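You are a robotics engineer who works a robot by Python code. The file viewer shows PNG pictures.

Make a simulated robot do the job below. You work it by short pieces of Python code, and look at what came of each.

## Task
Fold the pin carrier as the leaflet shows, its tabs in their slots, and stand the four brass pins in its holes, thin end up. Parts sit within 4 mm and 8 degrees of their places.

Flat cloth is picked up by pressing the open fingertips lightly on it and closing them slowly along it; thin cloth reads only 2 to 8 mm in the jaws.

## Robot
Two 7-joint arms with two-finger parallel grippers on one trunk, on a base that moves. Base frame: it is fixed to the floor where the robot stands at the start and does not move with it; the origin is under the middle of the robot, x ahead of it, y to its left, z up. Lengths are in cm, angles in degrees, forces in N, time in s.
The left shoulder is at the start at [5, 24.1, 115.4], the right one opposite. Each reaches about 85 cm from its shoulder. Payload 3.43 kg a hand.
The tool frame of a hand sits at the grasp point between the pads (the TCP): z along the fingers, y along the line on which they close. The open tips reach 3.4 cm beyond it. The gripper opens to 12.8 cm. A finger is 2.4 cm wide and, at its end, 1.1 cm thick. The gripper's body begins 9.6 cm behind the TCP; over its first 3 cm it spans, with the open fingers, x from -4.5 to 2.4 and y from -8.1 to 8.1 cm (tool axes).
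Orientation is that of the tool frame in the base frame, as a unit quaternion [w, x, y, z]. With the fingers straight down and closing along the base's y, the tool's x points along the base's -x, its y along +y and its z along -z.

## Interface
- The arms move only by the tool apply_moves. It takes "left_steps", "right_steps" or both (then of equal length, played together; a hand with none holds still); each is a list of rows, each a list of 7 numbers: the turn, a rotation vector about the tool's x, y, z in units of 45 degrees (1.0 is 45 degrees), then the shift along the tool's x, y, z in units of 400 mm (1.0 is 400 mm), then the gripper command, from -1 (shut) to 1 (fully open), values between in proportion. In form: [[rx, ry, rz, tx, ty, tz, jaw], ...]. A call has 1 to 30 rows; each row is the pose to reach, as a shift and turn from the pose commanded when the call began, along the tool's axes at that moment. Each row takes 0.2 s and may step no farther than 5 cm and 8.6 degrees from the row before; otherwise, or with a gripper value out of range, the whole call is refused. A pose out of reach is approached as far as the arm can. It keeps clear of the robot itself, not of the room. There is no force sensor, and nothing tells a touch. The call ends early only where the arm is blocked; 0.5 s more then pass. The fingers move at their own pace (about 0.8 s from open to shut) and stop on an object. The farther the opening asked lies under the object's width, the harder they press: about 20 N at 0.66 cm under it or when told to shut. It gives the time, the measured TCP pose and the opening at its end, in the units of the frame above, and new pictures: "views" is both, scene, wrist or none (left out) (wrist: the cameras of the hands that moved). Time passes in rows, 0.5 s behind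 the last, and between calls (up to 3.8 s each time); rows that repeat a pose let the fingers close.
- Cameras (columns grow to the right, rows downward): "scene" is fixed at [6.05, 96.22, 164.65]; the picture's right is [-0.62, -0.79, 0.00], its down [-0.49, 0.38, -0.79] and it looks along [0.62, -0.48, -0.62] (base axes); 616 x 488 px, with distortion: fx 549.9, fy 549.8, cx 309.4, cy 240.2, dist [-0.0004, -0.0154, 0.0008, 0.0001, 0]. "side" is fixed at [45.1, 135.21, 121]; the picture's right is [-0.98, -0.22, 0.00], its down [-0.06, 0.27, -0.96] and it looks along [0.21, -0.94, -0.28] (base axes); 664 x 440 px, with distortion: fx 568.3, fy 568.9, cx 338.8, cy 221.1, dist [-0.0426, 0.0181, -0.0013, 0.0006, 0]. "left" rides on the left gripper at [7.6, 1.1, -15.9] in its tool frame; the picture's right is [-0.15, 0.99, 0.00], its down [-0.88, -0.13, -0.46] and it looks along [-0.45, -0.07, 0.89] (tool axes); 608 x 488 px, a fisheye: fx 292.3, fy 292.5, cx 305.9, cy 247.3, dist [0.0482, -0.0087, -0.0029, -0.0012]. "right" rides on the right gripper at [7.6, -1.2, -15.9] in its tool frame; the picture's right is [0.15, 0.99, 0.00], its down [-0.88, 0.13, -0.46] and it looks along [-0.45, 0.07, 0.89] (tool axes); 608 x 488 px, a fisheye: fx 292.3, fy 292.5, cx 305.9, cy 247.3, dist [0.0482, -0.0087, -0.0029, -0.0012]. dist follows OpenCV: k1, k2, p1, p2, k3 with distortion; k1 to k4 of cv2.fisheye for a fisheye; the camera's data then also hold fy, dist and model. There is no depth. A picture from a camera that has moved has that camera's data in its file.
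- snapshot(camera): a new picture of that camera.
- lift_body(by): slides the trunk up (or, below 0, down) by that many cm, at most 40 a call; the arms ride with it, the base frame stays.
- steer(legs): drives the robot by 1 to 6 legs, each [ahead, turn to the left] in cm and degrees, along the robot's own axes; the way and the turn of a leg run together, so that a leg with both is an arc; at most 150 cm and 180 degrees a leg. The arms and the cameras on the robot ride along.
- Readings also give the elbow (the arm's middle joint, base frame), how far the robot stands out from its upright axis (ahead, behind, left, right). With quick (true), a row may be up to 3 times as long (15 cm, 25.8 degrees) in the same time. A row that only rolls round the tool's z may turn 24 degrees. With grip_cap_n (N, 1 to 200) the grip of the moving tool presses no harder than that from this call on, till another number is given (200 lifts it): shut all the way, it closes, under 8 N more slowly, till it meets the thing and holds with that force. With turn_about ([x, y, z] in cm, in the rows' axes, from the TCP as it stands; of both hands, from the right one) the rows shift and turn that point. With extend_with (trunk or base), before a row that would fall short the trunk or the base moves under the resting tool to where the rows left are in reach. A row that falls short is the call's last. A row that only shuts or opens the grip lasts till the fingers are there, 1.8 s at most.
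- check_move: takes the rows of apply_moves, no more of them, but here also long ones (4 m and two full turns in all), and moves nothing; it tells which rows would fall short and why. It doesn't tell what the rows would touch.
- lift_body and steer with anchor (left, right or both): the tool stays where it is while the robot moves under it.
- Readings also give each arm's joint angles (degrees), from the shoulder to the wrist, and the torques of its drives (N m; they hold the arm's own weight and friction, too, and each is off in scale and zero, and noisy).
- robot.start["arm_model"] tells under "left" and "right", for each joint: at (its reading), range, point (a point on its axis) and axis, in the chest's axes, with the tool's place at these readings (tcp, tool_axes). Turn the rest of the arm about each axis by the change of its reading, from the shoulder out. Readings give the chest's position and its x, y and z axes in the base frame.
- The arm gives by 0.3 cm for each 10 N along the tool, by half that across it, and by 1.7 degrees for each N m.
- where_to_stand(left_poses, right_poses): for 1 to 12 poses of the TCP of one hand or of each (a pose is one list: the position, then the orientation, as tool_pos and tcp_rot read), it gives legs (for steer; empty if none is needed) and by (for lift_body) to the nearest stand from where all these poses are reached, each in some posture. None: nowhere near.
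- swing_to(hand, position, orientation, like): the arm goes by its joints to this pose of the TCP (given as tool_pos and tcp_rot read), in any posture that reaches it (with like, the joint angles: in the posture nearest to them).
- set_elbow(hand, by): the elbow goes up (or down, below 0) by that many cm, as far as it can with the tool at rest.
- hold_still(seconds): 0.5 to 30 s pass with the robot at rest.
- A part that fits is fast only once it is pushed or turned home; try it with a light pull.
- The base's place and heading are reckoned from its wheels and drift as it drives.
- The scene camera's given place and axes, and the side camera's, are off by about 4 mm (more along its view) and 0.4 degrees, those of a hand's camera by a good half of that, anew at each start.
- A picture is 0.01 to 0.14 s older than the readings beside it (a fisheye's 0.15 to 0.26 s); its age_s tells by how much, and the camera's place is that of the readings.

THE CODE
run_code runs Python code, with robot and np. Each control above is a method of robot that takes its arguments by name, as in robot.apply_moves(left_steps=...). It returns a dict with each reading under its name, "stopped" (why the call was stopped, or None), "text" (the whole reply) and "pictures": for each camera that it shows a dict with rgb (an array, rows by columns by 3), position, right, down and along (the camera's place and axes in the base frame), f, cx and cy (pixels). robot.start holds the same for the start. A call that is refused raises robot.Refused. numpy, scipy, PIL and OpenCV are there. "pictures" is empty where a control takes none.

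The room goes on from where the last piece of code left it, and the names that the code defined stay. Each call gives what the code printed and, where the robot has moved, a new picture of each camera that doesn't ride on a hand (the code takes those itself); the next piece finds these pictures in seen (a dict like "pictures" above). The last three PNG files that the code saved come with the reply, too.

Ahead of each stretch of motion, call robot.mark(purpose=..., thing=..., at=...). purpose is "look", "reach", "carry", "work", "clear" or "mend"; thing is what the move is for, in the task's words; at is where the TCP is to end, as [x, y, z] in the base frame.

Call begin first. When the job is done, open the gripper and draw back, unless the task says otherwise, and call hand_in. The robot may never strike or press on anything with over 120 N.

Request:
begin()

```text
The code runs in /workdir/runs/start0.
clock: 0.0
left_tool_pos: [34.22, 27.72, 110.43]
left_tcp_rot: [0.0, -0.001, 1.0, 0.0]
left_opening: 12.77
left_joint angles: [-13.6, 129.5, 35.3, 118.0, -48.6, 85.5, -136.5]
left_joint torques: [6.08, 6.29, 4.68, -3.22, -0.1, -0.01, 0.05]
left_elbow: [11.29, 47.21, 134.9]
right_tool_pos: [49.76, -10.36, 109.21]
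right_tcp_rot: [0.0, 0.001, 1.0, 0.0]
right_opening: 12.78
right_joint angles: [106.4, 21.9, -82.4, 77.9, -77.5, 106.2, -121.1]
right_joint torques: [21.0, 0.16, 7.62, 1.42, -0.06, 0.07, 0.16]
right_elbow: [33.31, -33.87, 123.83]
trunk travel left (down, up): [-32.5, 7.6]
robot x, y, heading: [0.2, 0.08, -0.3]
stands out: [54.4, 28.0, 54.7, 40.4]
chest position: [0.05, 0.12, 115.41]
chest axes: [[1.0, 0.0, 0.0], [0.0, 1.0, 0.0], [0.0, 0.0, 1.0]]
at 0 s; pictures: scene, side
```

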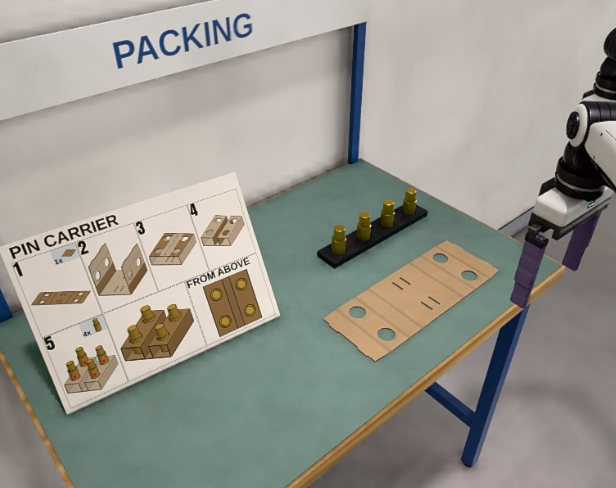

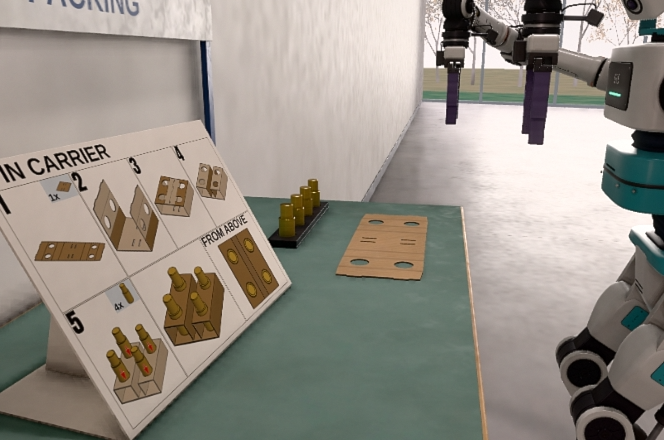

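```python
from PIL import Image
import cv2, json
S=robot.start
print(S.keys())
print({k:(v if k not in('pictures',) else None) for k,v in S.items() if k!='text'})
P={}
for c in ['scene','side','left','right']:
    r=robot.snapshot(camera=c)
    P[c]=r['pictures'][c]
    print(c,{k:v for k,v in P[c].items() if k!='rgb'})
def crop(p,box,s,name):
    rgb=p['rgb'] if isinstance(p,dict) else p
    im=Image.fromarray(np.asarray(rgb).astype(np.uint8)).crop(box)
    im=im.resize((int(im.width*s),int(im.height*s)),Image.LANCZOS); im.save(name)
crop(P['scene'],(0,160,300,420),4,'a.png')
crop(P['side'],(0,110,300,440),3.5,'b.png')
Image.fromarray(np.hstack([P['left']['rgb'],P['right']['rgb']])).save('c.png')
```

```text
dict_keys(['stopped', 'text', 'clock', 'left_tool_pos', 'left_tcp_rot', 'left_opening', 'left_joint angles', 'left_joint torques', 'left_elbow', 'right_tool_pos', 'right_tcp_rot', 'right_opening', 'right_joint angles', 'right_joint torques', 'right_elbow', 'trunk travel left (down, up)', 'robot x, y, heading', 'stands out', 'chest position', 'chest axes', 'pictures', 'arm_model'])
{'stopped': None, 'clock': 0.0, 'left_tool_pos': [34.22, 27.72, 110.43], 'left_tcp_rot': [0.0, -0.001, 1.0, 0.0], 'left_opening': 12.77, 'left_joint angles': [-13.6, 129.5, 35.3, 118.0, -48.6, 85.5, -136.5], 'left_joint torques': [6.08, 6.29, 4.68, -3.22, -0.1, -0.01, 0.05], 'left_elbow': [11.29, 47.21, 134.9], 'right_tool_pos': [49.76, -10.36, 109.21], 'right_tcp_rot': [0.0, 0.001, 1.0, 0.0], 'right_opening': 12.78, 'right_joint angles': [106.4, 21.9, -82.4, 77.9, -77.5, 106.2, -121.1], 'right_joint torques': [21.0, 0.16, 7.62, 1.42, -0.06, 0.07, 0.16], 'right_elbow': [33.31, -33.87, 123.83], 'trunk travel left (down, up)': [-32.5, 7.6], 'robot x, y, heading': [0.2, 0.08, -0.3], 'stands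 out': [54.4, 28.0, 54.7, 40.4], 'chest position': [0.05, 0.12, 115.41], 'chest axes': [[1.0, 0.0, 0.0], [0.0, 1.0, 0.0], [0.0, 0.0, 1.0]], 'pictures': None, 'arm_model': {'left': {'at': [-13.6, 129.5, 35.26, 118.02, -48.64, 85.53, -136.47], 'range': [[-66.0, 170.0], [-23.0, 147.0], [-147.0, 147.0], [2.0, 144.0], [-164.0, 164.0], [-115.0, 115.0], [-172.0, 172.0]], 'point': [[5.0, 17.68, 0.0], [5.0, 24.12, 0.0], [6.39, 31.29, 5.75], [11.44, 47.3, 19.65], [19.48, 41.73, 20.22], [34.23, 27.72, 18.63], [34.23, 27.72, 13.13]], 'axis': [[0.0, -1.0, 0.0], [0.9719, 0.0, -0.2352], [-0.1496, -0.7716, -0.6183], [0.4128, 0.5195, -0.7482], [-0.7228, 0.6867, 0.0779], [0.6888, 0.725, 0.0001], [-0.0001, -0.0001, 1.0]], 'slides': [False, False, False, False, False, False, False], 'tcp': [34.23, 27.72, -4.97], 'tool_axes': [[-1.0, 0.0, -0.0001], [0.0, 1.0, 0.0001], [0.0001, 0.0001, -1.0]]}, 'right': {'at': [106.39, 21.9, -82.41, 77.95, -77.49, 106.25, -121.11], 'range': [[-66.0, 170.0], [-23.0, 147.0], [-147.0, 147.0], [2.0, 144.0], [-164.0, 164.0], [-115.0, 115.0], [-172.0, 172.0]], 'point': [[5.0, -17.67, 0.0], [5.0, -24.11, 0.0], [13.28, -27.58, 2.44], [33.23, -33.84, 8.58], [39.6, -27.06, 11.69], [49.73, -10.3, 17.41], [49.73, -10.3, 11.91]], 'axis': [[0.0, -1.0, 0.0], [0.2822, 0.0, -0.9594], [0.8901, -0.3729, 0.2619], [-0.327, -0.1226, 0.937], [0.4963, 0.8216, 0.2807], [-0.856, 0.517, 0.0001], [0.0003, 0.0008, -1.0]], 'slides': [False, False, False, False, False, False, False], 'tcp': [49.73, -10.28, -6.19], 'tool_axes': [[-1.0, 0.0004, -0.0003], [0.0004, 1.0, 0.0008], [0.0003, 0.0008, -1.0]]}}}
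scene {'position': array([  6.05,  96.22, 164.65]), 'right': array([-0.6154, -0.7882,  0.    ]), 'down': array([-0.4854,  0.379 , -0.7878]), 'along': array([ 0.621 , -0.4849, -0.6159]), 'f': 549.9, 'cx': 309.4, 'cy': 240.2, 'fy': 549.8, 'dist': array([-0.0004, -0.0154,  0.0008,  0.0001,  0.    ]), 'model': 'radial', 'age_s': 0.1}
side {'position': array([ 45.1 , 135.21, 121.  ]), 'right': array([-0.9751, -0.2217,  0.    ]), 'down': array([-0.0611,  0.2688, -0.9612]), 'along': array([ 0.2131, -0.9373, -0.2757]), 'f': 568.3, 'cx': 338.8, 'cy': 221.1, 'fy': 568.9, 'dist': array([-0.0426,  0.0181, -0.0013,  0.0006,  0.    ]), 'model': 'radial', 'age_s': 0.112}
left {'position': array([ 26.59,  29.03, 126.3 ]), 'right': array([ 0.1453,  0.9894, -0.0019]), 'down': array([ 0.8807, -0.1284,  0.456 ]), 'along': array([ 0.4509, -0.0679, -0.89  ]), 'f': 292.3, 'cx': 305.9, 'cy': 247.3, 'fy': 292.5, 'dist': array([ 0.0482, -0.0087, -0.0029, -0.0012]), 'model': 'fisheye', 'age_s': 0.192}
right {'position': array([ 42.02, -11.36, 125.15]), 'right': array([-0.146 ,  0.9893,  0.0017]), 'down': array([0.8803, 0.1292, 0.4564]), 'along': array([ 0.4513,  0.0681, -0.8897]), 'f': 292.3, 'cx': 305.9, 'cy': 247.3, 'fy': 292.5, 'dist': array([ 0.0482, -0.0087, -0.0029, -0.0012]), 'model': 'fisheye', 'age_s': 0.199}
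at 0 s; pictures: a.png, b.png, c.png
```

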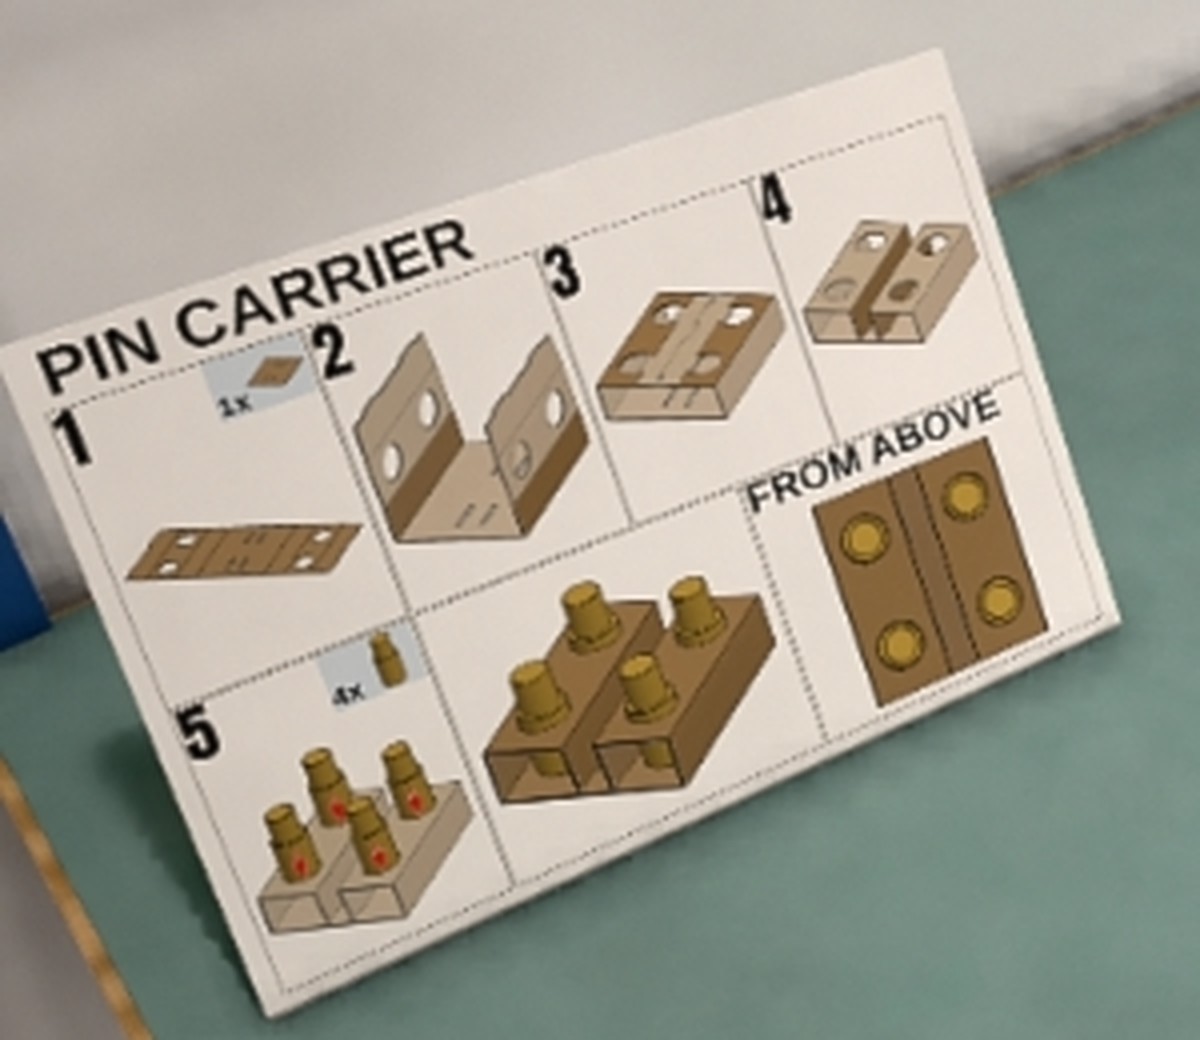

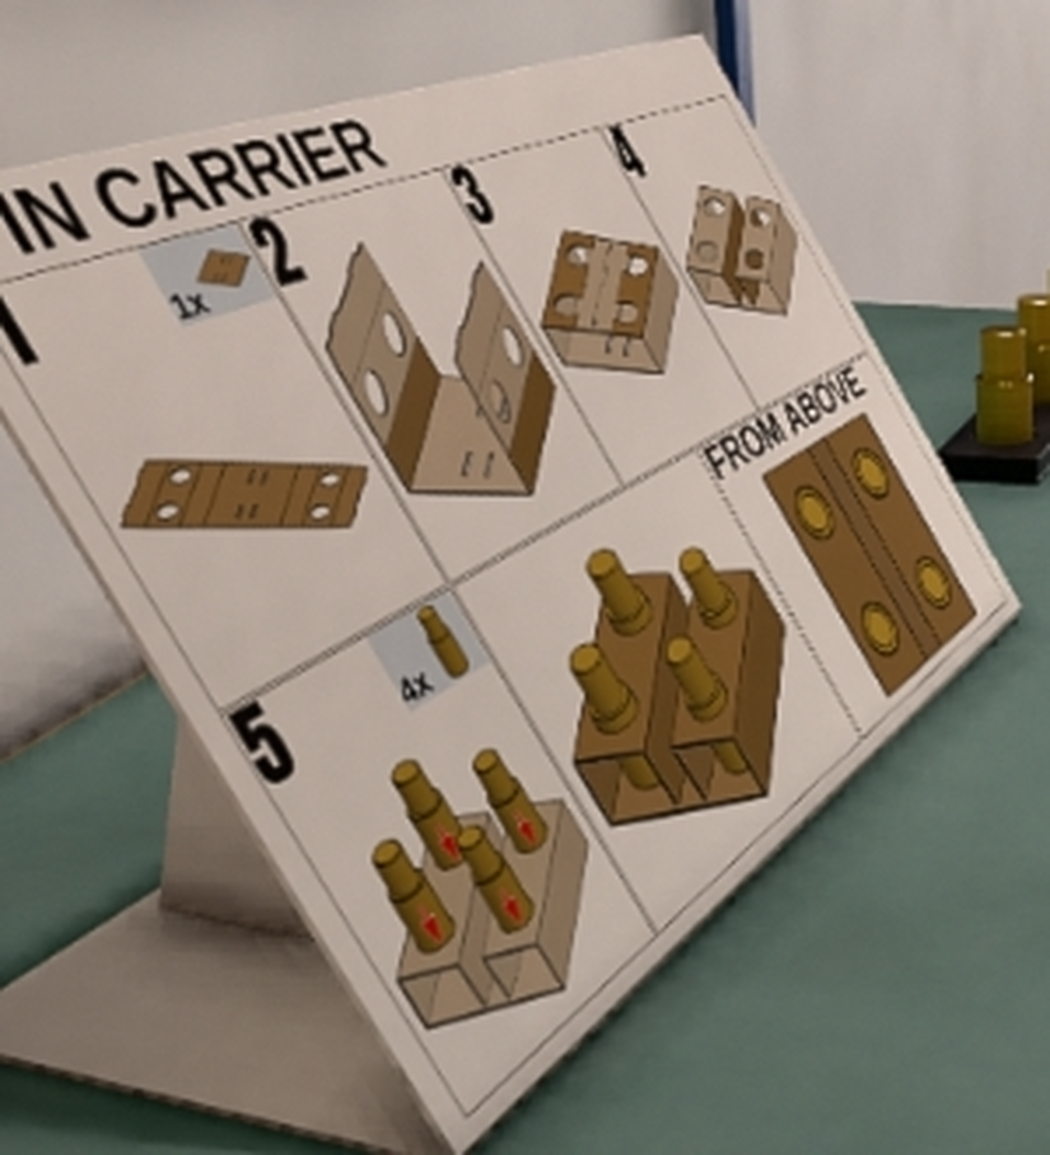

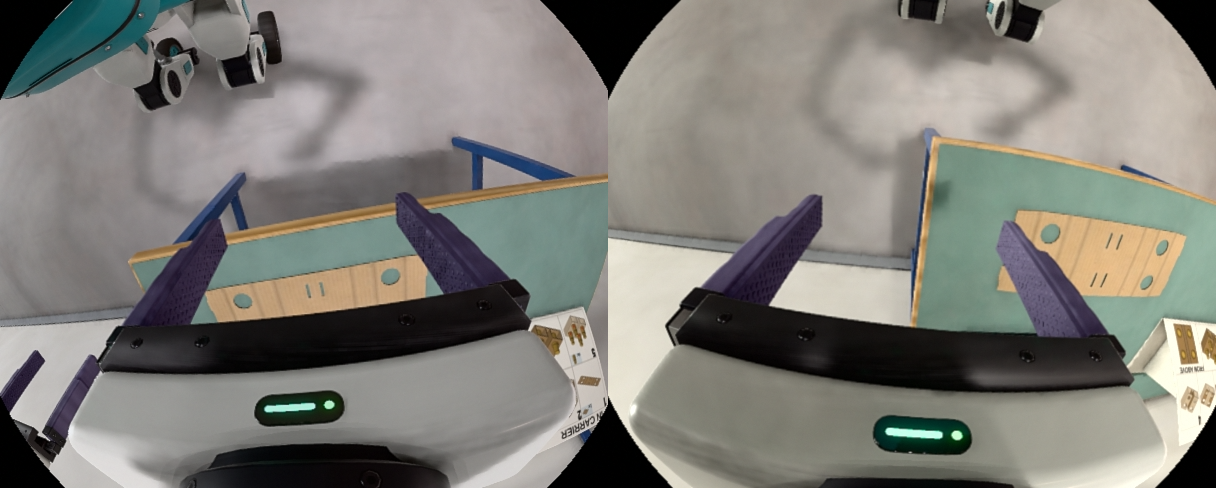

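```python
crop(P['scene'],(305,175,515,375),6,'a.png')
crop(P['side'],(255,165,475,295),6,'b.png')
crop(P['right'],(360,170,608,330),5,'c.png')
```

```text
at 0 s; pictures: a.png, b.png, c.png
```

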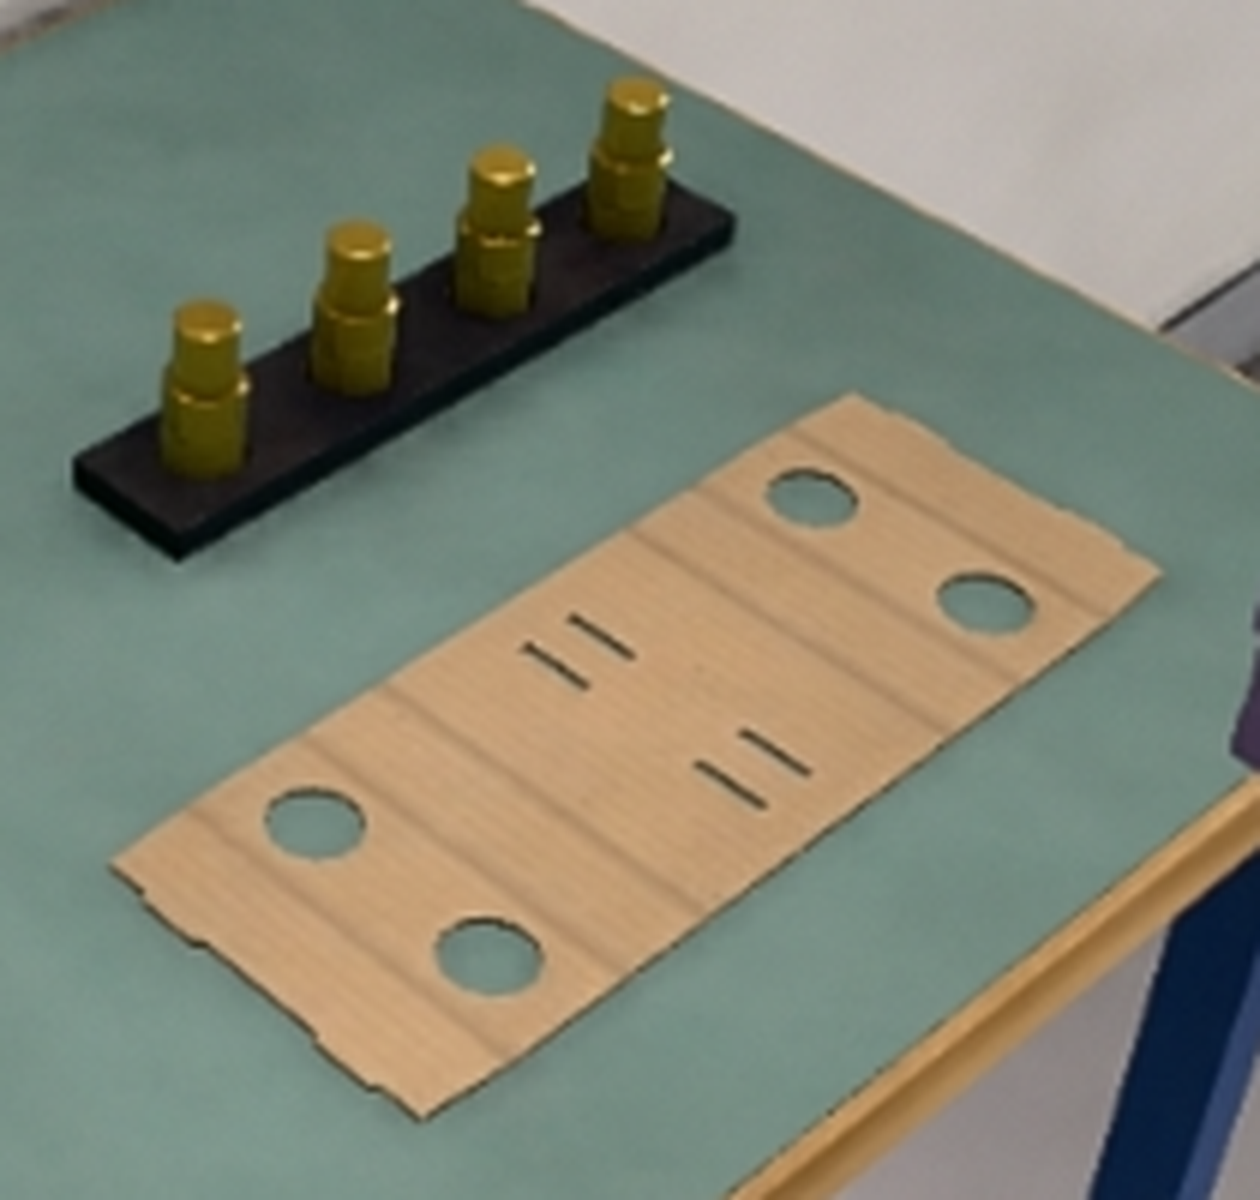

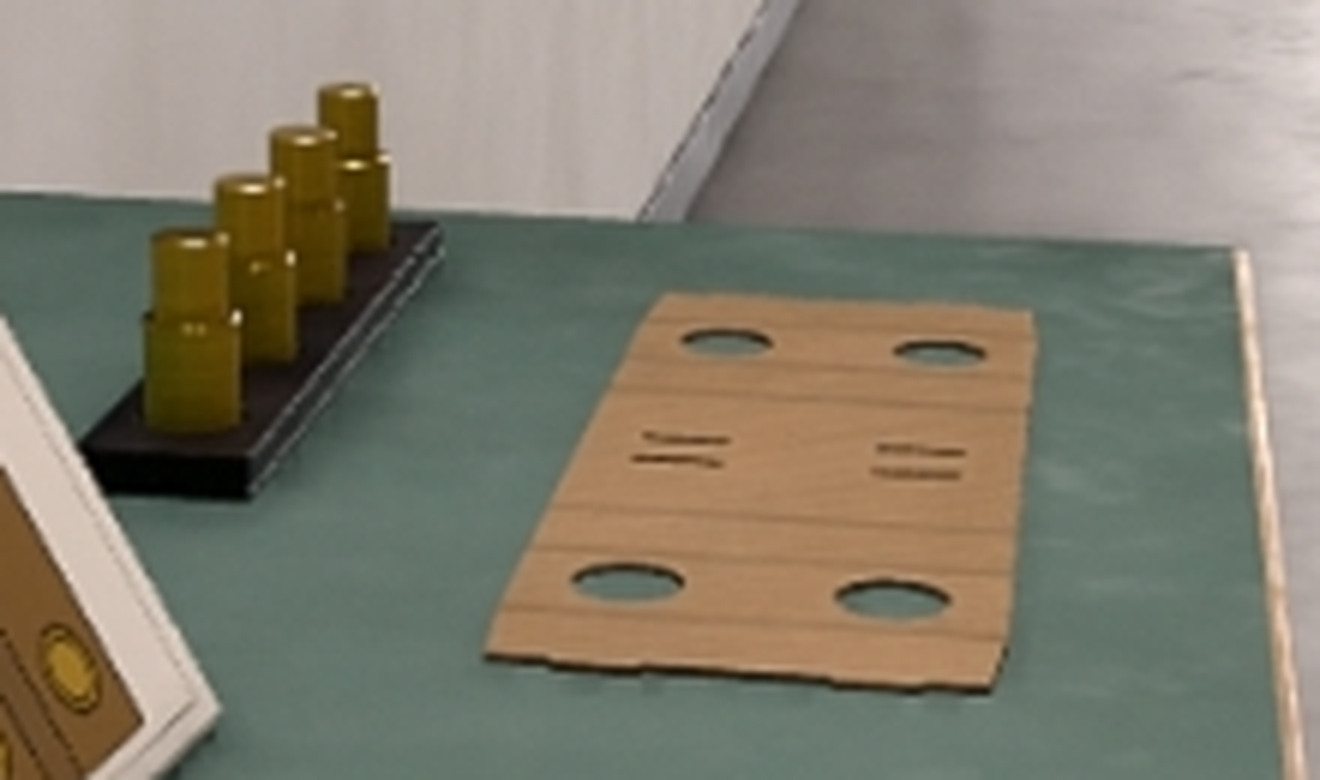

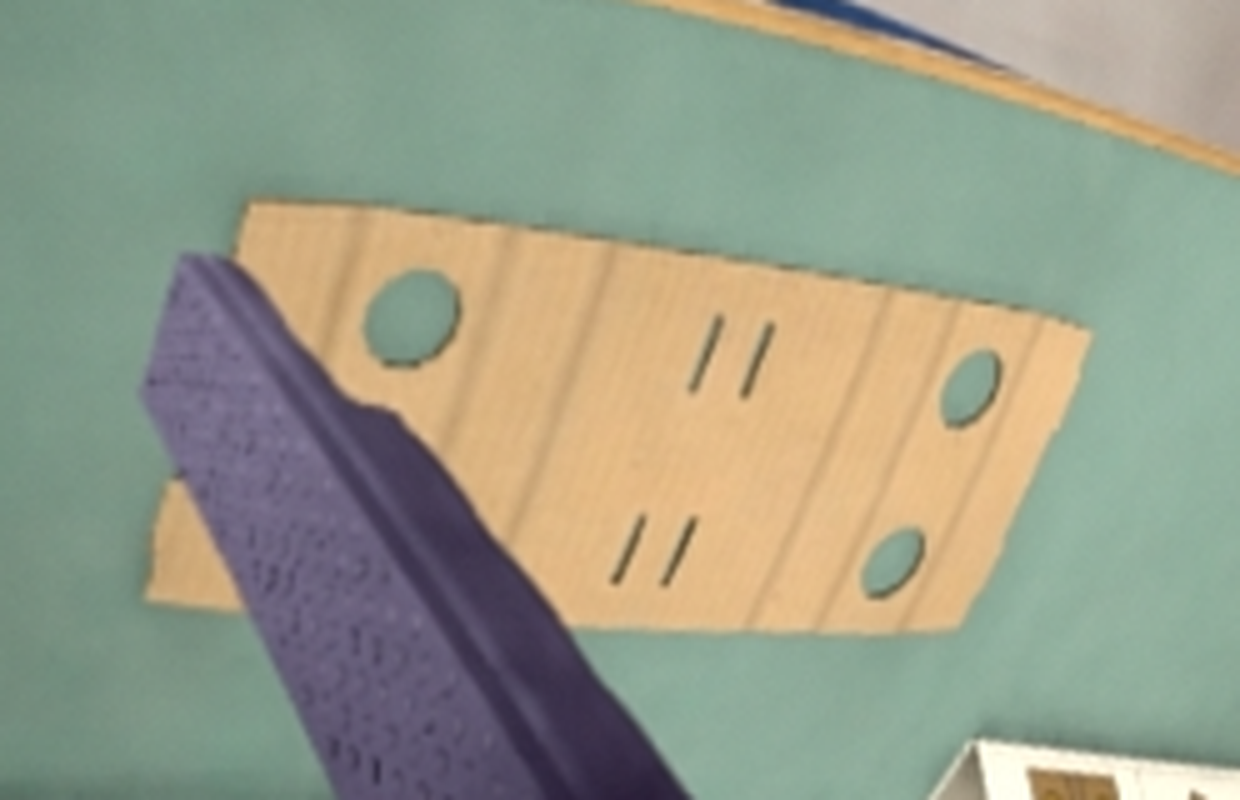

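```python
from scipy.spatial.transform import Rotation as Rot
from scipy.optimize import least_squares
np.set_printoptions(precision=2,suppress=True,linewidth=160)
def Kmat(p): return np.array([[p['f'],0,p['cx']],[0,p.get('fy',p['f']),p['cy']],[0,0,1.]])
def camR(p): return np.array([p['right'],p['down'],p['along']],float)
def ray(p,uv):
    a=np.array(uv,float).reshape(-1,1,2)
    if p.get('model')=='fisheye': n=cv2.fisheye.undistortPoints(a,Kmat(p),np.array(p['dist'],float))
    else: n=cv2.undistortPoints(a,Kmat(p),np.array(p['dist'],float))
    n=n.reshape(-1,2); d=np.c_[n,np.ones(len(n))]@camR(p)
    d/=np.linalg.norm(d,axis=1)[:,None]
    return d[0] if np.ndim(uv)==1 else d
def proj(p,X):
    X=np.array(X,float); Xc=(X.reshape(-1,3)-p['position'])@camR(p).T
    if p.get('model')=='fisheye':
        r=np.hypot(Xc[:,0],Xc[:,1]); th=np.arctan2(r,Xc[:,2]); k=p['dist']
        td=th*(1+k[0]*th**2+k[1]*th**4+k[2]*th**6+k[3]*th**8)
        uv=np.c_[p['f']*td*Xc[:,0]/r+p['cx'],p['fy']*td*Xc[:,1]/r+p['cy']]
    else:
        uv=cv2.projectPoints(Xc,np.zeros(3),np.zeros(3),Kmat(p),np.array(p['dist'],float))[0].reshape(-1,2)
    return uv[0] if X.ndim==1 else uv
def onz(p,uv,z):
    d=ray(p,uv); 
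    if d.ndim==1: return p['position']+d*(z-p['position'][2])/d[2]
    return p['position']+d*((z-p['position'][2])/d[:,2])[:,None]
def tri(obs):
    A=np.zeros((3,3));b=np.zeros(3)
    for p,uv in obs:
        d=ray(p,uv);M=np.eye(3)-np.outer(d,d);A+=M;b+=M@p['position']
    X=np.linalg.solve(A,b)
    return X,[np.round(proj(p,X)-np.array(uv),1) for p,uv in obs]
def un(box0,s):
    return lambda u,v:np.array([box0[0]+(u+.5)/s-.5,box0[1]+(v+.5)/s-.5])
sc=un((305,175),6); sd=un((255,165),6); rr=un((360,170),5)
F={'holeRnear':[sc(986,603),sd(940,352),rr(412,318)],
'holeRfar':[sc(812,498),sd(727,342),None],
'holeLnear':[sc(489,956),sd(893,599),rr(971,388)],
'holeLfar':[sc(315,823),sd(628,582),rr(893,563)],
'cRnear':[sc(1163,572),sd(1032,312),rr(250,202)],
'cRfar':[sc(853,393),sd(664,294),rr(146,601)],
'cLnear':[sc(422,1116),sd(994,687),rr(1094,331)],
'cLfar':[sc(108,863),sd(485,655),rr(962,628)],
'sRnear':[sc(776,753),sd(921,450),rr(707,354)],
'sLnear':[sc(731,785),sd(917,473),rr(758,361)],
'sRfar':[sc(602,637),sd(686,438),rr(629,549)],
'sLfar':[sc(556,666),sd(677,461),rr(680,552)],
'pin1':[sc(208,320),sd(190,240),None],
'pin2':[sc(359,241),sd(249,184),None],
'pin3':[sc(503,165),sd(303,135),None],
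'pin4':[sc(637,96),sd(348,92),None],
}
for k,v in F.items():
    obs=[(P[c],u) for c,u in zip(['scene','side','right'],v) if u is not None]
    print(k,*tri(obs))
crop(P['left'],(180,230,460,340),5,'a.png')
```

```text
holeRnear [56.19 12.98 85.08] [array([-0.9, -3.8]), array([0.5, 2.3]), array([ 1.1, -2.6])]
holeRfar [63.65 14.18 85.43] [array([-1.3, -2.5]), array([2.1, 1.9])]
holeLnear [54.77 39.7  85.26] [array([-1.5, -3.5]), array([1.1, 2. ]), array([ 0.5, -1.8])]
holeLfar [62.77 40.06 85.28] [array([-1.4, -3.8]), array([0.9, 2. ]), array([ 0.5, -2.2])]
cRnear [53.35  6.33 84.98] [array([-0.9, -3.8]), array([0.2, 2.2]), array([ 1.3, -3.1])]
cRfar [67.7   7.02 85.06] [array([-1. , -4.2]), array([0.5, 2.1]), array([ 1.1, -3.4])]
cLnear [51.22 46.05 85.33] [array([-1.7, -3.3]), array([1.3, 1.7]), array([ 0.3, -1.6])]
cLfar [65.54 46.88 85.37] [array([-1.8, -3.6]), array([1.3, 1.6]), array([ 0.2, -2. ])]
sRnear [55.54 25.17 85.2 ] [array([-1.4, -3.8]), array([0.8, 2.2]), array([ 0.8, -2.4])]
sLnear [55.4  27.62 85.22] [array([-1.5, -3.7]), array([0.8, 2. ]), array([ 0.7, -2.4])]
sRfar [63.52 25.51 85.18] [array([-1.3, -4. ]), array([0.8, 2.1]), array([ 0.7, -2.5])]
sLfar [63.4  27.99 85.2 ] [array([-1.4, -3.8]), array([0.9, 1.9]), array([ 0.6, -2.5])]
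pin1 [78.85 31.45 92.77] [array([-1.4, -2.5]), array([2.4, 2.2])]
pin2 [79.15 23.74 92.82] [array([-1.5, -2.6]), array([2.4, 2.2])]
pin3 [79.45 15.86 92.85] [array([-1.4, -2.5]), array([2.2, 2.1])]
pin4 [79.81  8.04 92.82] [array([-1.5, -2.7]), array([2.3, 2.2])]
at 0 s; pictures: a.png
```

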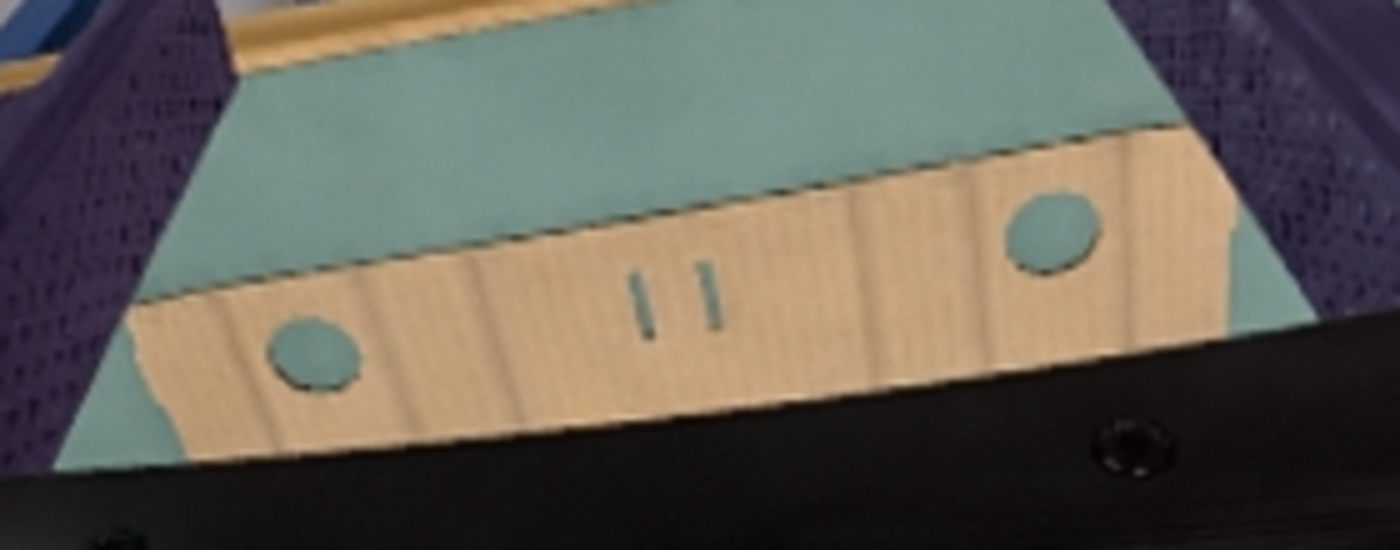

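```python
ll=un((180,230),5)
Fl={'holeRnear':ll(314,355),'holeLnear':ll(1052,234),'sRnear':ll(641,304),'sLnear':ll(710,295),'cRnear':ll(126,304)}
OBS=[]
for k,v in F.items():
    for c,u in zip(['scene','side','right'],v):
        if u is not None: OBS.append((k,c,u))
for k,u in Fl.items(): OBS.append((k,'left',u))
# table corner (top of the edge)
OBS+= [('tc','side',sd(1241,250)),('tc','right',np.array([326.5,139.5])),('tc','left',np.array([130.,260.5]))]
OBS=[o for o in OBS if o[0]!='tc']
OBS+=[('rk1','scene',sc(179,535)),('rk1','side',sd(252,456)),('rk2','scene',sc(736,213)),('rk2','side',sd(443,222)),('rk1b','scene',sc(179,562)),('rk1b','side',sd(251,497))]
OBS+=[('lf1','scene',un((0,160),4)(1121,623)),('lf1','side',un((0,110),3.5)(1021,606)),('lf2','scene',un((0,160),4)(942,48)),('lf2','side',un((0,110),3.5)(702,33))]
def adj(p,d):
    q=dict(p); R=Rot.from_rotvec(np.radians(d[3:])).as_matrix()
    A=camR(p); U,_,Vt=np.linalg.svd(A); A=U@Vt
    q['position']=p['position']+d[:3]@A
    B=R@A
    q['right'],q['down'],q['along']=B
    return q
names=sorted(set(o[0] for o in OBS)); cams=['scene','side','left','right']
X0=np.array([tri([(P[c],u) for k,c,u in OBS if k==n])[0] for n in names])
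sig={'scene':[.3,.3,.5,.3,.3,.3],'side':[.3,.3,.5,.3,.3,.3],'left':[.15,.15,.25,.2,.2,.2],'right':[.15,.15,.25,.2,.2,.2]}
flat=[n for n in names if n[0] in 'hs']
def res(x):
    D=x[:24].reshape(4,6); X=x[24:].reshape(-1,3)
    Q={c:adj(P[c],D[i]) for i,c in enumerate(cams)}
    r=[(proj(Q[c],X[names.index(k)])-u)/0.4 for k,c,u in OBS]
    r+= [D[i]/sig[c] for i,c in enumerate(cams)]
    z=np.array([X[names.index(n),2] for n in flat]); r.append((z-z.mean())/0.03)
    z=np.array([X[names.index('pin%d'%i),2] for i in range(1,5)]); r.append((z-z.mean())/0.03)
    return np.concatenate(r)
o=least_squares(res,np.r_[np.zeros(24),X0.ravel()])
D=o.x[:24].reshape(4,6);X=o.x[24:].reshape(-1,3);print(D,o.cost)
cov=np.linalg.inv(o.jac.T@o.jac); sg=np.sqrt(np.diag(cov))[24:].reshape(-1,3)
for n,x,s in zip(names,X,sg):print(n,x,s)
CD={c:D[i] for i,c in enumerate(cams)}
PT=dict(zip(names,X))
def top(p,z,x0,x1,y0,y1,s=30):
    xs=np.arange(x1,x0,-1/s);ys=np.arange(y1,y0,-1/s)
    G=np.stack(np.meshgrid(xs,ys,indexing='ij'),-1); G=np.dstack([G,np.full(G.shape[:2],z)])
    uv=proj(p,G.reshape(-1,3)).reshape(G.shape[0],G.shape[1],2).astype(np.float32)
    return cv2.remap(np.asarray(p['rgb']),uv[...,0],uv[...,1],cv2.INTER_CUBIC)
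zt=PT['sRnear'][2]
Image.fromarray(top(adj(P['scene'],CD['scene']),zt,40,72,2,52,28)).save('a.png')
Image.fromarray(top(adj(P['right'],CD['right']),zt,40,72,2,52,28)).save('b.png')
```

```text
[[-0.07 -0.18 -0.28 -0.46  0.2  -0.  ]
 [ 0.04  0.14  0.17  0.16  0.19  0.08]
 [-0.06  0.05 -0.35  0.1   0.16  0.07]
 [ 0.05 -0.05  0.39 -0.11  0.24 -0.08]] 12.318006092299449
cLfar [66.12 46.56 85.09] [0.19 0.19 0.22]
cLnear [51.75 45.66 85.05] [0.17 0.18 0.22]
cRfar [68.29  6.72 84.91] [0.21 0.16 0.25]
cRnear [53.87  6.05 84.85] [0.17 0.15 0.24]
holeLfar [63.34 39.71 85.01] [0.18 0.17 0.22]
holeLnear [55.32 39.3  85.01] [0.17 0.16 0.22]
holeRfar [64.69 13.17 85.01] [0.2  0.21 0.22]
holeRnear [56.72 12.66 85.  ] [0.17 0.15 0.22]
lf1 [71.98 52.91 85.36] [0.2  0.22 0.24]
lf2 [ 86.92  51.65 111.32] [0.26 0.25 0.22]
pin1 [79.96 30.69 92.49] [0.23 0.23 0.24]
pin2 [80.34 22.8  92.49] [0.23 0.24 0.24]
pin3 [80.71 14.77 92.49] [0.24 0.25 0.24]
pin4 [81.1   6.86 92.48] [0.25 0.27 0.24]
rk1 [76.66 34.71 86.44] [0.22 0.24 0.25]
rk1b [76.77 34.57 84.98] [0.22 0.24 0.25]
rk2 [78.35  2.72 86.33] [0.26 0.32 0.29]
sLfar [63.96 27.66 85.01] [0.18 0.17 0.22]
sLnear [55.96 27.22 85.02] [0.17 0.15 0.22]
sRfar [64.08 25.18 85.  ] [0.18 0.16 0.22]
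sRnear [56.07 24.79 85.01] [0.17 0.15 0.22]
at 0 s; pictures: a.png, b.png
```

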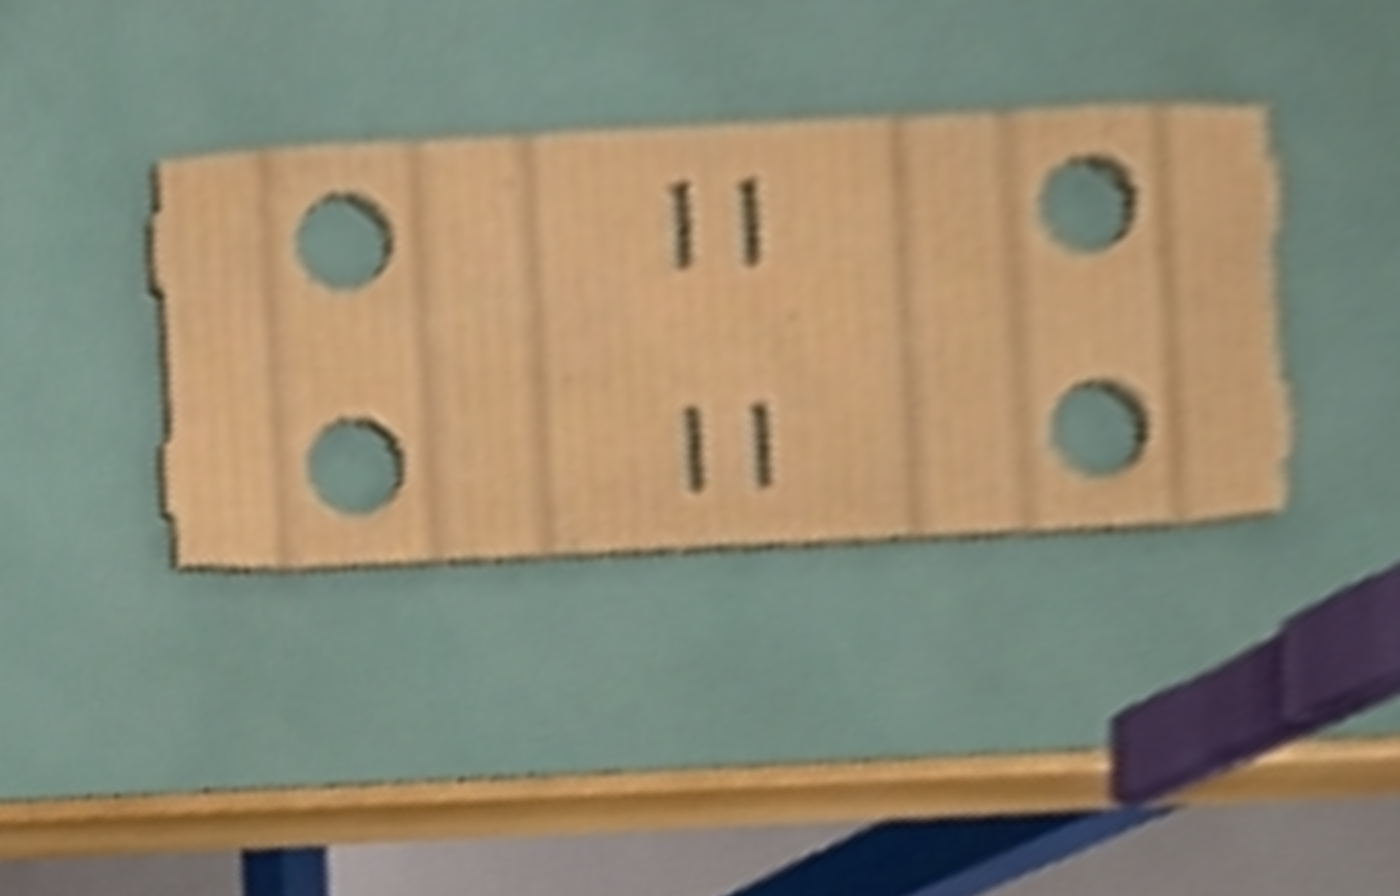

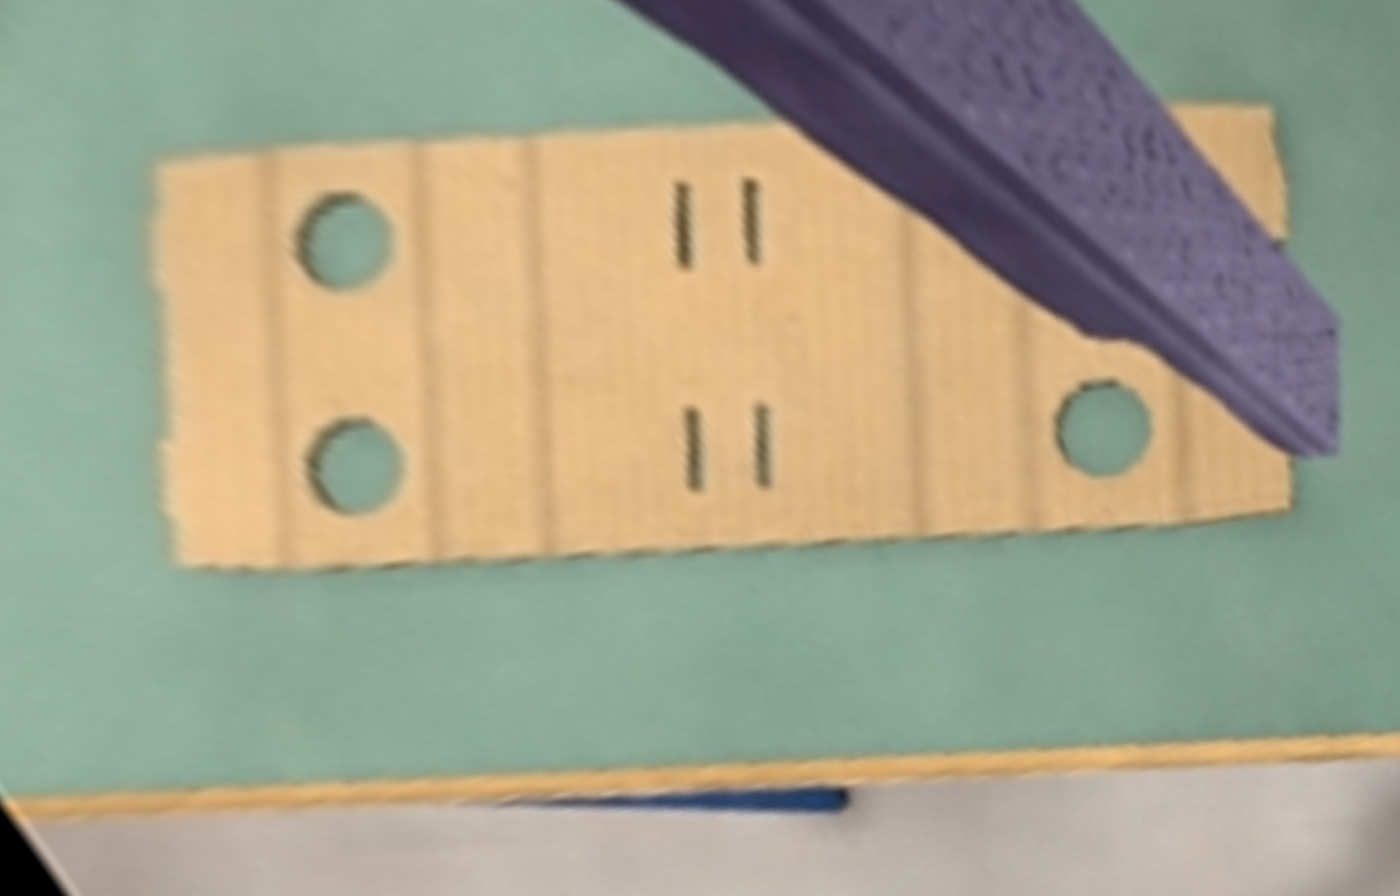

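```python
c0=np.mean([PT[k] for k in ['sRnear','sLnear','sRfar','sLfar']],0)
v=(PT['holeLnear']-PT['holeRnear'])+(PT['cLnear']-PT['cRnear'])+(PT['cLfar']-PT['cRfar']); yaw0=np.degrees(np.arctan2(-v[0],v[1])); print(c0,yaw0)
def frame(c,yaw):
    return np.array(c,float),Rot.from_euler('z',yaw,degrees=True).as_matrix()
def plane(p,o,eu,ev,u0,u1,v0,v1,s):
    us=u0+(np.arange(int((u1-u0)*s))+.5)/s; vs=v0+(np.arange(int((v1-v0)*s))+.5)/s
    G=np.array(o)+us[None,:,None]*np.array(eu)+vs[:,None,None]*np.array(ev)
    uv=proj(p,G.reshape(-1,3)).reshape(len(vs),len(us),2).astype(np.float32)
    return cv2.remap(np.asarray(p['rgb']),uv[...,0],uv[...,1],cv2.INTER_CUBIC),us,vs
o_,R_=frame(c0,yaw0)
from scipy.signal import find_peaks
for c in ['scene','right','left']:
    q=adj(P[c],CD[c])
    im,us,vs=plane(q,o_,R_[:,1],R_[:,0],-22,22,-18,9,40)
    g=im.astype(float)
    sel=(np.abs(vs)<1.8) if c=='scene' else ((vs>-7)&(vs<-6))
    pr=g[sel].mean(0)[:,0]
    pk,_=find_peaks(-pr,prominence=6); print(c,'creases',us[pk])
    d=np.gradient(g[sel].mean(0)[:,0]-g[sel].mean(0)[:,1]); print(' ends',us[np.argmax(d)],us[np.argmin(d)])
    sel=(np.abs(vs+4)<0.6); pr=g[sel].mean(0)[:,0]
    pk,_=find_peaks(-pr,prominence=25); print(' slots',us[pk])
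    rg=g[sel].mean(0)[:,0]-g[sel].mean(0)[:,1]; d=np.gradient(rg); pk,_=find_peaks(np.abs(d),height=1.5,distance=10); print(' edges on tab line',us[pk])
    for u in (-4,4,-17,17):
        sel=np.abs(us-u)<.5; m=g[:,sel].mean(1); d=np.gradient(m[:,0]-m[:,1]); pk,_=find_peaks(np.abs(d),height=1.2,distance=10); print(' across at',u,vs[pk])
crop(P['scene'],(470,250,590,350),10,'a.png')
crop(P['scene'],(315,305,405,370),14,'b.png')
crop(P['side'],(325,250,495,295),8,'c.png')
```

```text
[60.02 26.21 85.01] 3.066920769155068
scene creases [-16.01 -10.54  -6.54   6.59  10.64  16.04  20.01]
 ends -19.7875 19.9625
 slots [-14.69  -1.24   1.19  11.84  20.34]
 edges on tab line [-11.61  11.81  15.01  20.29]
 across at -4 [-17.71 -17.44 -15.41  -7.64   7.49   7.79]
 across at 4 [-17.51 -15.41  -7.51   7.56]
 across at -17 [-17.64 -12.74  -7.59   7.24   7.54]
 across at 17 [-17.46 -15.29  -7.49   7.24   7.49]
right creases [-20.39 -16.16 -10.76  -6.66   6.51  10.54  15.99]
 ends -20.0625 19.9625
 slots [-19.24 -16.21 -11.91  -1.19   1.24  14.74]
 edges on tab line [-21.89 -15.11 -11.89  -1.64  11.71  14.76  20.21]
 across at -4 [-16.21 -15.36  -7.66  -7.36]
 across at 4 [-16.71 -16.21 -15.31  -7.56   7.16   7.61   7.86]
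 across at -17 [-16.29 -15.39  -7.59   7.49]
 across at 17 [-16.09 -15.16 -14.91  -7.49   7.21   7.46   7.74]
left creases [-18.71 -16.09 -10.69  -6.59  -0.51   6.51  10.59  15.99  19.34  20.99]
 ends -19.9125 18.8125
 slots [-14.84  -1.24   1.21  12.16]
 edges on tab line [-20.21 -14.99 -11.69  -1.49  -0.94   0.96   1.54  11.69  14.94  20.11]
 across at -4 [-17.41 -15.36  -7.59]
 across at 4 [-17.39 -15.36  -7.59]
 across at -17 [-7.69 -7.44]
 across at 17 [-7.49]
at 0 s; pictures: a.png, b.png, c.png
```

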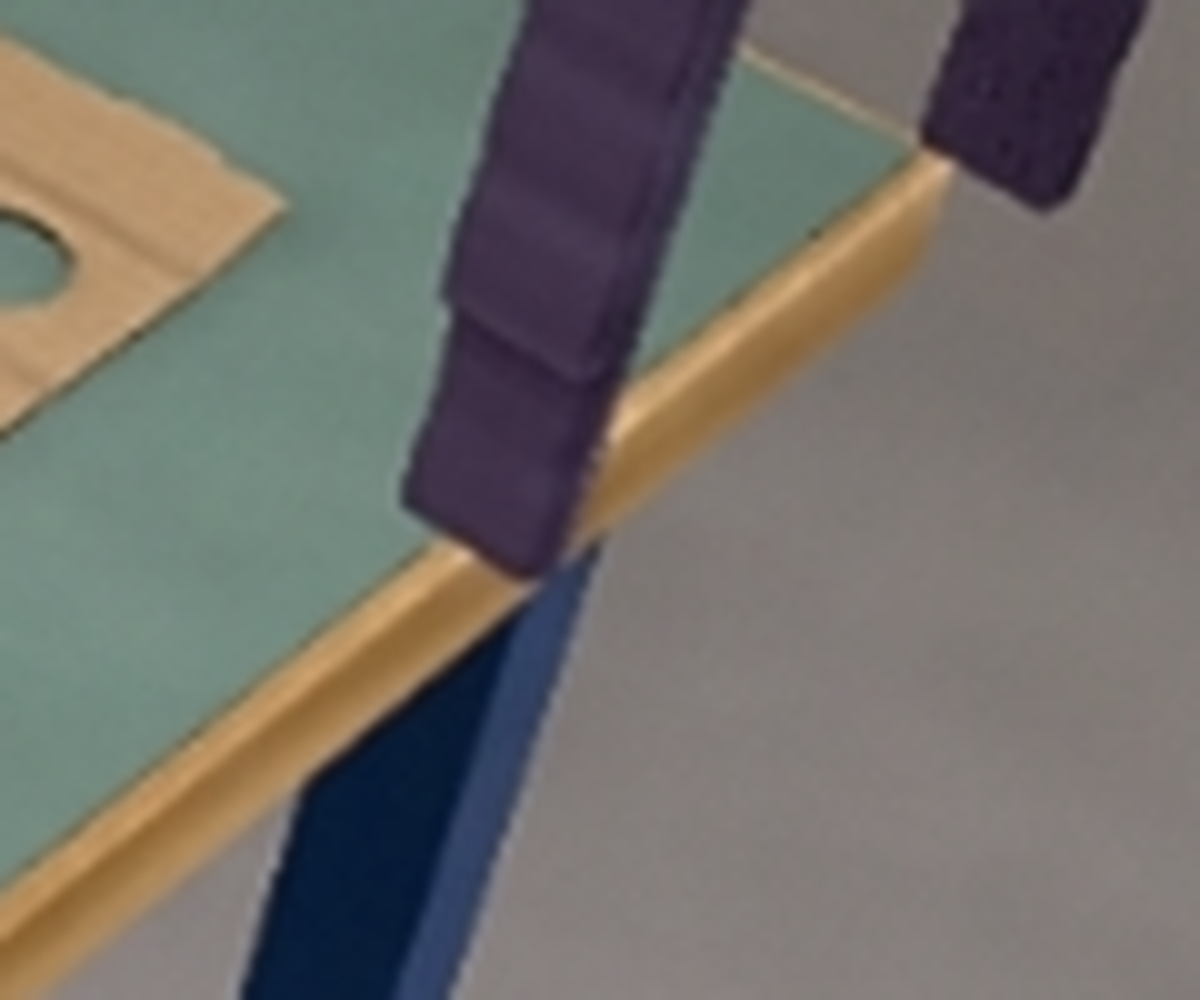

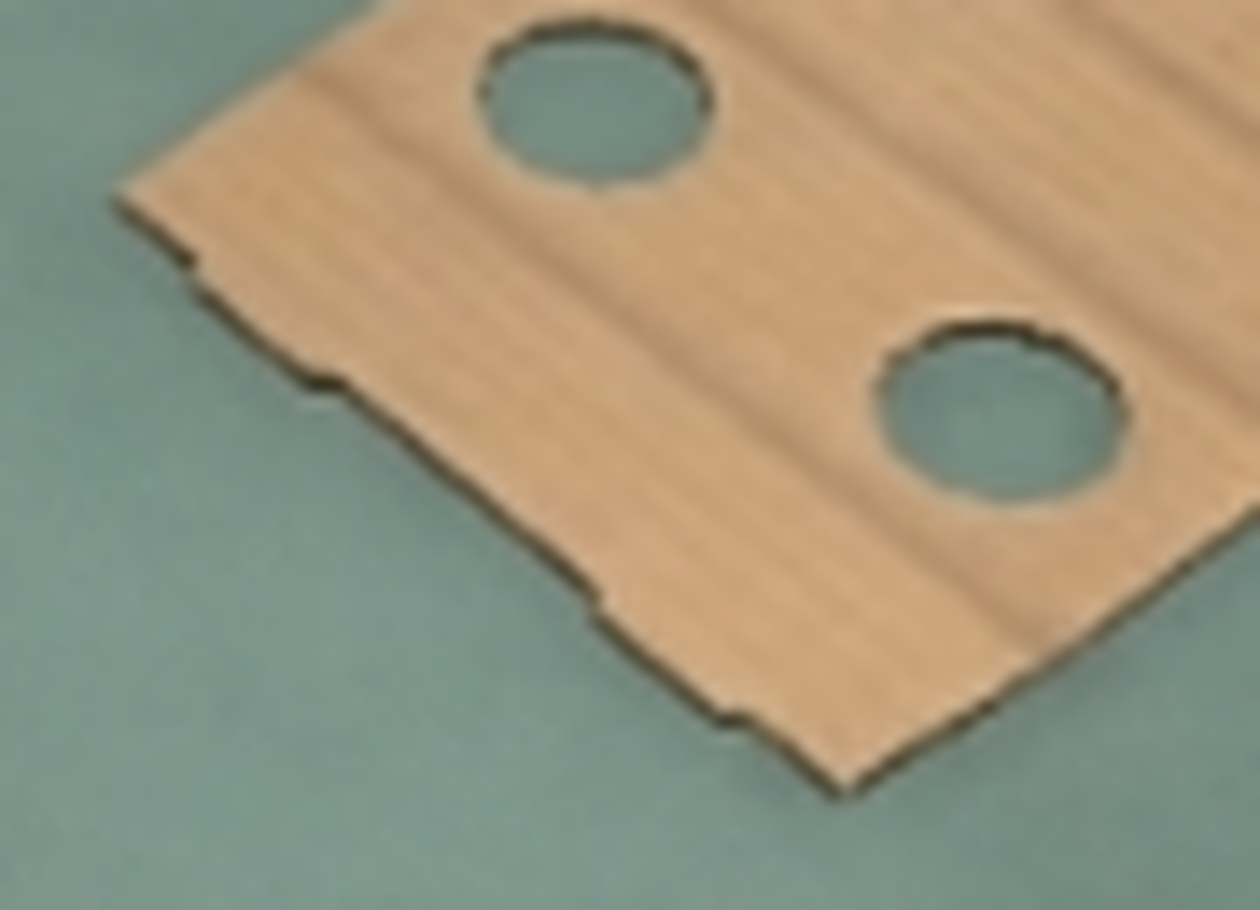

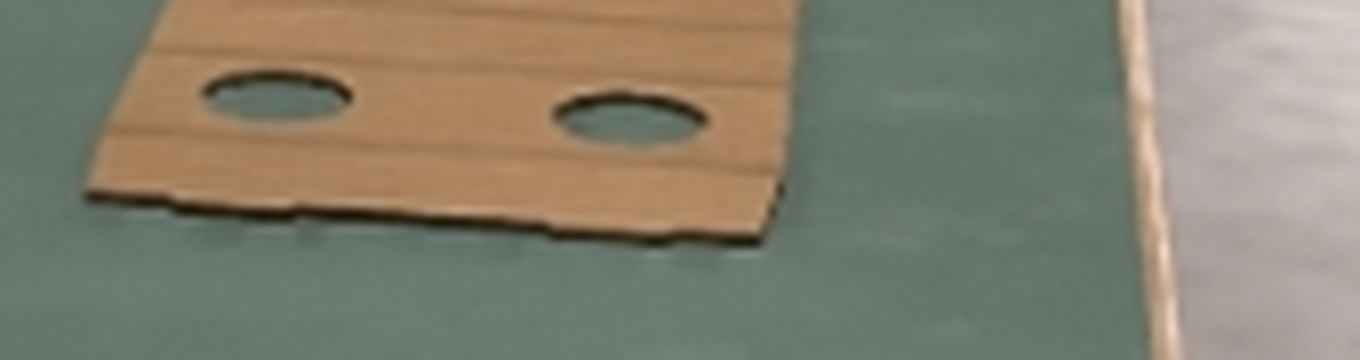

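```python
def q2R(q): return Rot.from_quat([q[1],q[2],q[3],q[0]]).as_matrix()
def R2q(R):
    q=Rot.from_matrix(R).as_quat(); return [float(q[3]),float(q[0]),float(q[1]),float(q[2])]
def grid(im,us,vs,step=1,col=(255,0,0)):
    im=im.copy()
    for u in np.arange(np.ceil(us[0]/step)*step,us[-1],step):
        i=int(np.argmin(abs(us-u))); im[:,i]=(im[:,i]*.6+np.array(col)*.4); cv2.putText(im,'%g'%round(u,2),(i+2,12),0,.4,(255,255,0),1)
    for v in np.arange(np.ceil(vs[0]/step)*step,vs[-1],step):
        i=int(np.argmin(abs(vs-v))); im[i,:]=(im[i,:]*.6+np.array(col)*.4); cv2.putText(im,'%g'%round(v,2),(2,i-2),0,.4,(255,255,0),1)
    return im
def gam(im,g=0.6): return (255*(np.asarray(im)/255.)**g).astype(np.uint8)
ims=[]
for h in ['left','right']:
    Rt=q2R(S[h+'_tcp_rot']);pt=np.array(S[h+'_tool_pos'])
    im,us,vs=plane(P[h],pt+1.2*Rt[:,0],Rt[:,1],Rt[:,2],-11,11,-10,5,45)
    ims.append(grid(gam(im),us,vs))
Image.fromarray(np.vstack(ims)).save('a.png')
crop(gam(P['side']['rgb']),(430,0,664,160),6,'b.png')
crop(gam(P['scene']['rgb']),(490,100,616,320),6,'c.png')
AM=S['arm_model']
def fk(h,q,chest=(0,0,0),yaw=0,full=False):
    m=AM[h]; R=np.eye(3); t=np.zeros(3); pts=[]
    for i in range(7):
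        p=np.array(m['point'][i]);a=np.array(m['axis'][i]);a=a/np.linalg.norm(a)
        pts.append(R@p+t)
        Ri=cv2.Rodrigues(a*np.radians(q[i]-m['at'][i]))[0]
        t=t+R@(p-Ri@p); R=R@Ri
    Rc=cv2.Rodrigues(np.array([0,0,np.radians(yaw)]))[0]
    pos=Rc@(R@np.array(m['tcp'])+t)+chest; Ro=Rc@R@np.array(m['tool_axes']).T
    if full: return pos,Ro,np.array(pts)@Rc.T+chest
    return pos,Ro
print(fk('left',AM['left']['at'],S['chest position']))
for h in AM:
    p=np.array(AM[h]['point']);print(np.linalg.norm(np.diff(p,axis=0),axis=1),np.linalg.norm(p[3]-p[1]),np.linalg.norm(p[5]-p[3]))
```

```text
(array([ 34.28,  27.84, 110.44]), array([[-1.,  0.,  0.],
       [ 0.,  1.,  0.],
       [-0.,  0., -1.]]))
[ 6.44  9.3  21.8   9.8  20.41  5.5 ] 31.062976354496357 30.063281590671366
[ 6.44  9.3  21.79  9.81 20.4   5.5 ] 31.06802536370794 30.072420920172025
at 0 s; pictures: a.png, b.png, c.png
```

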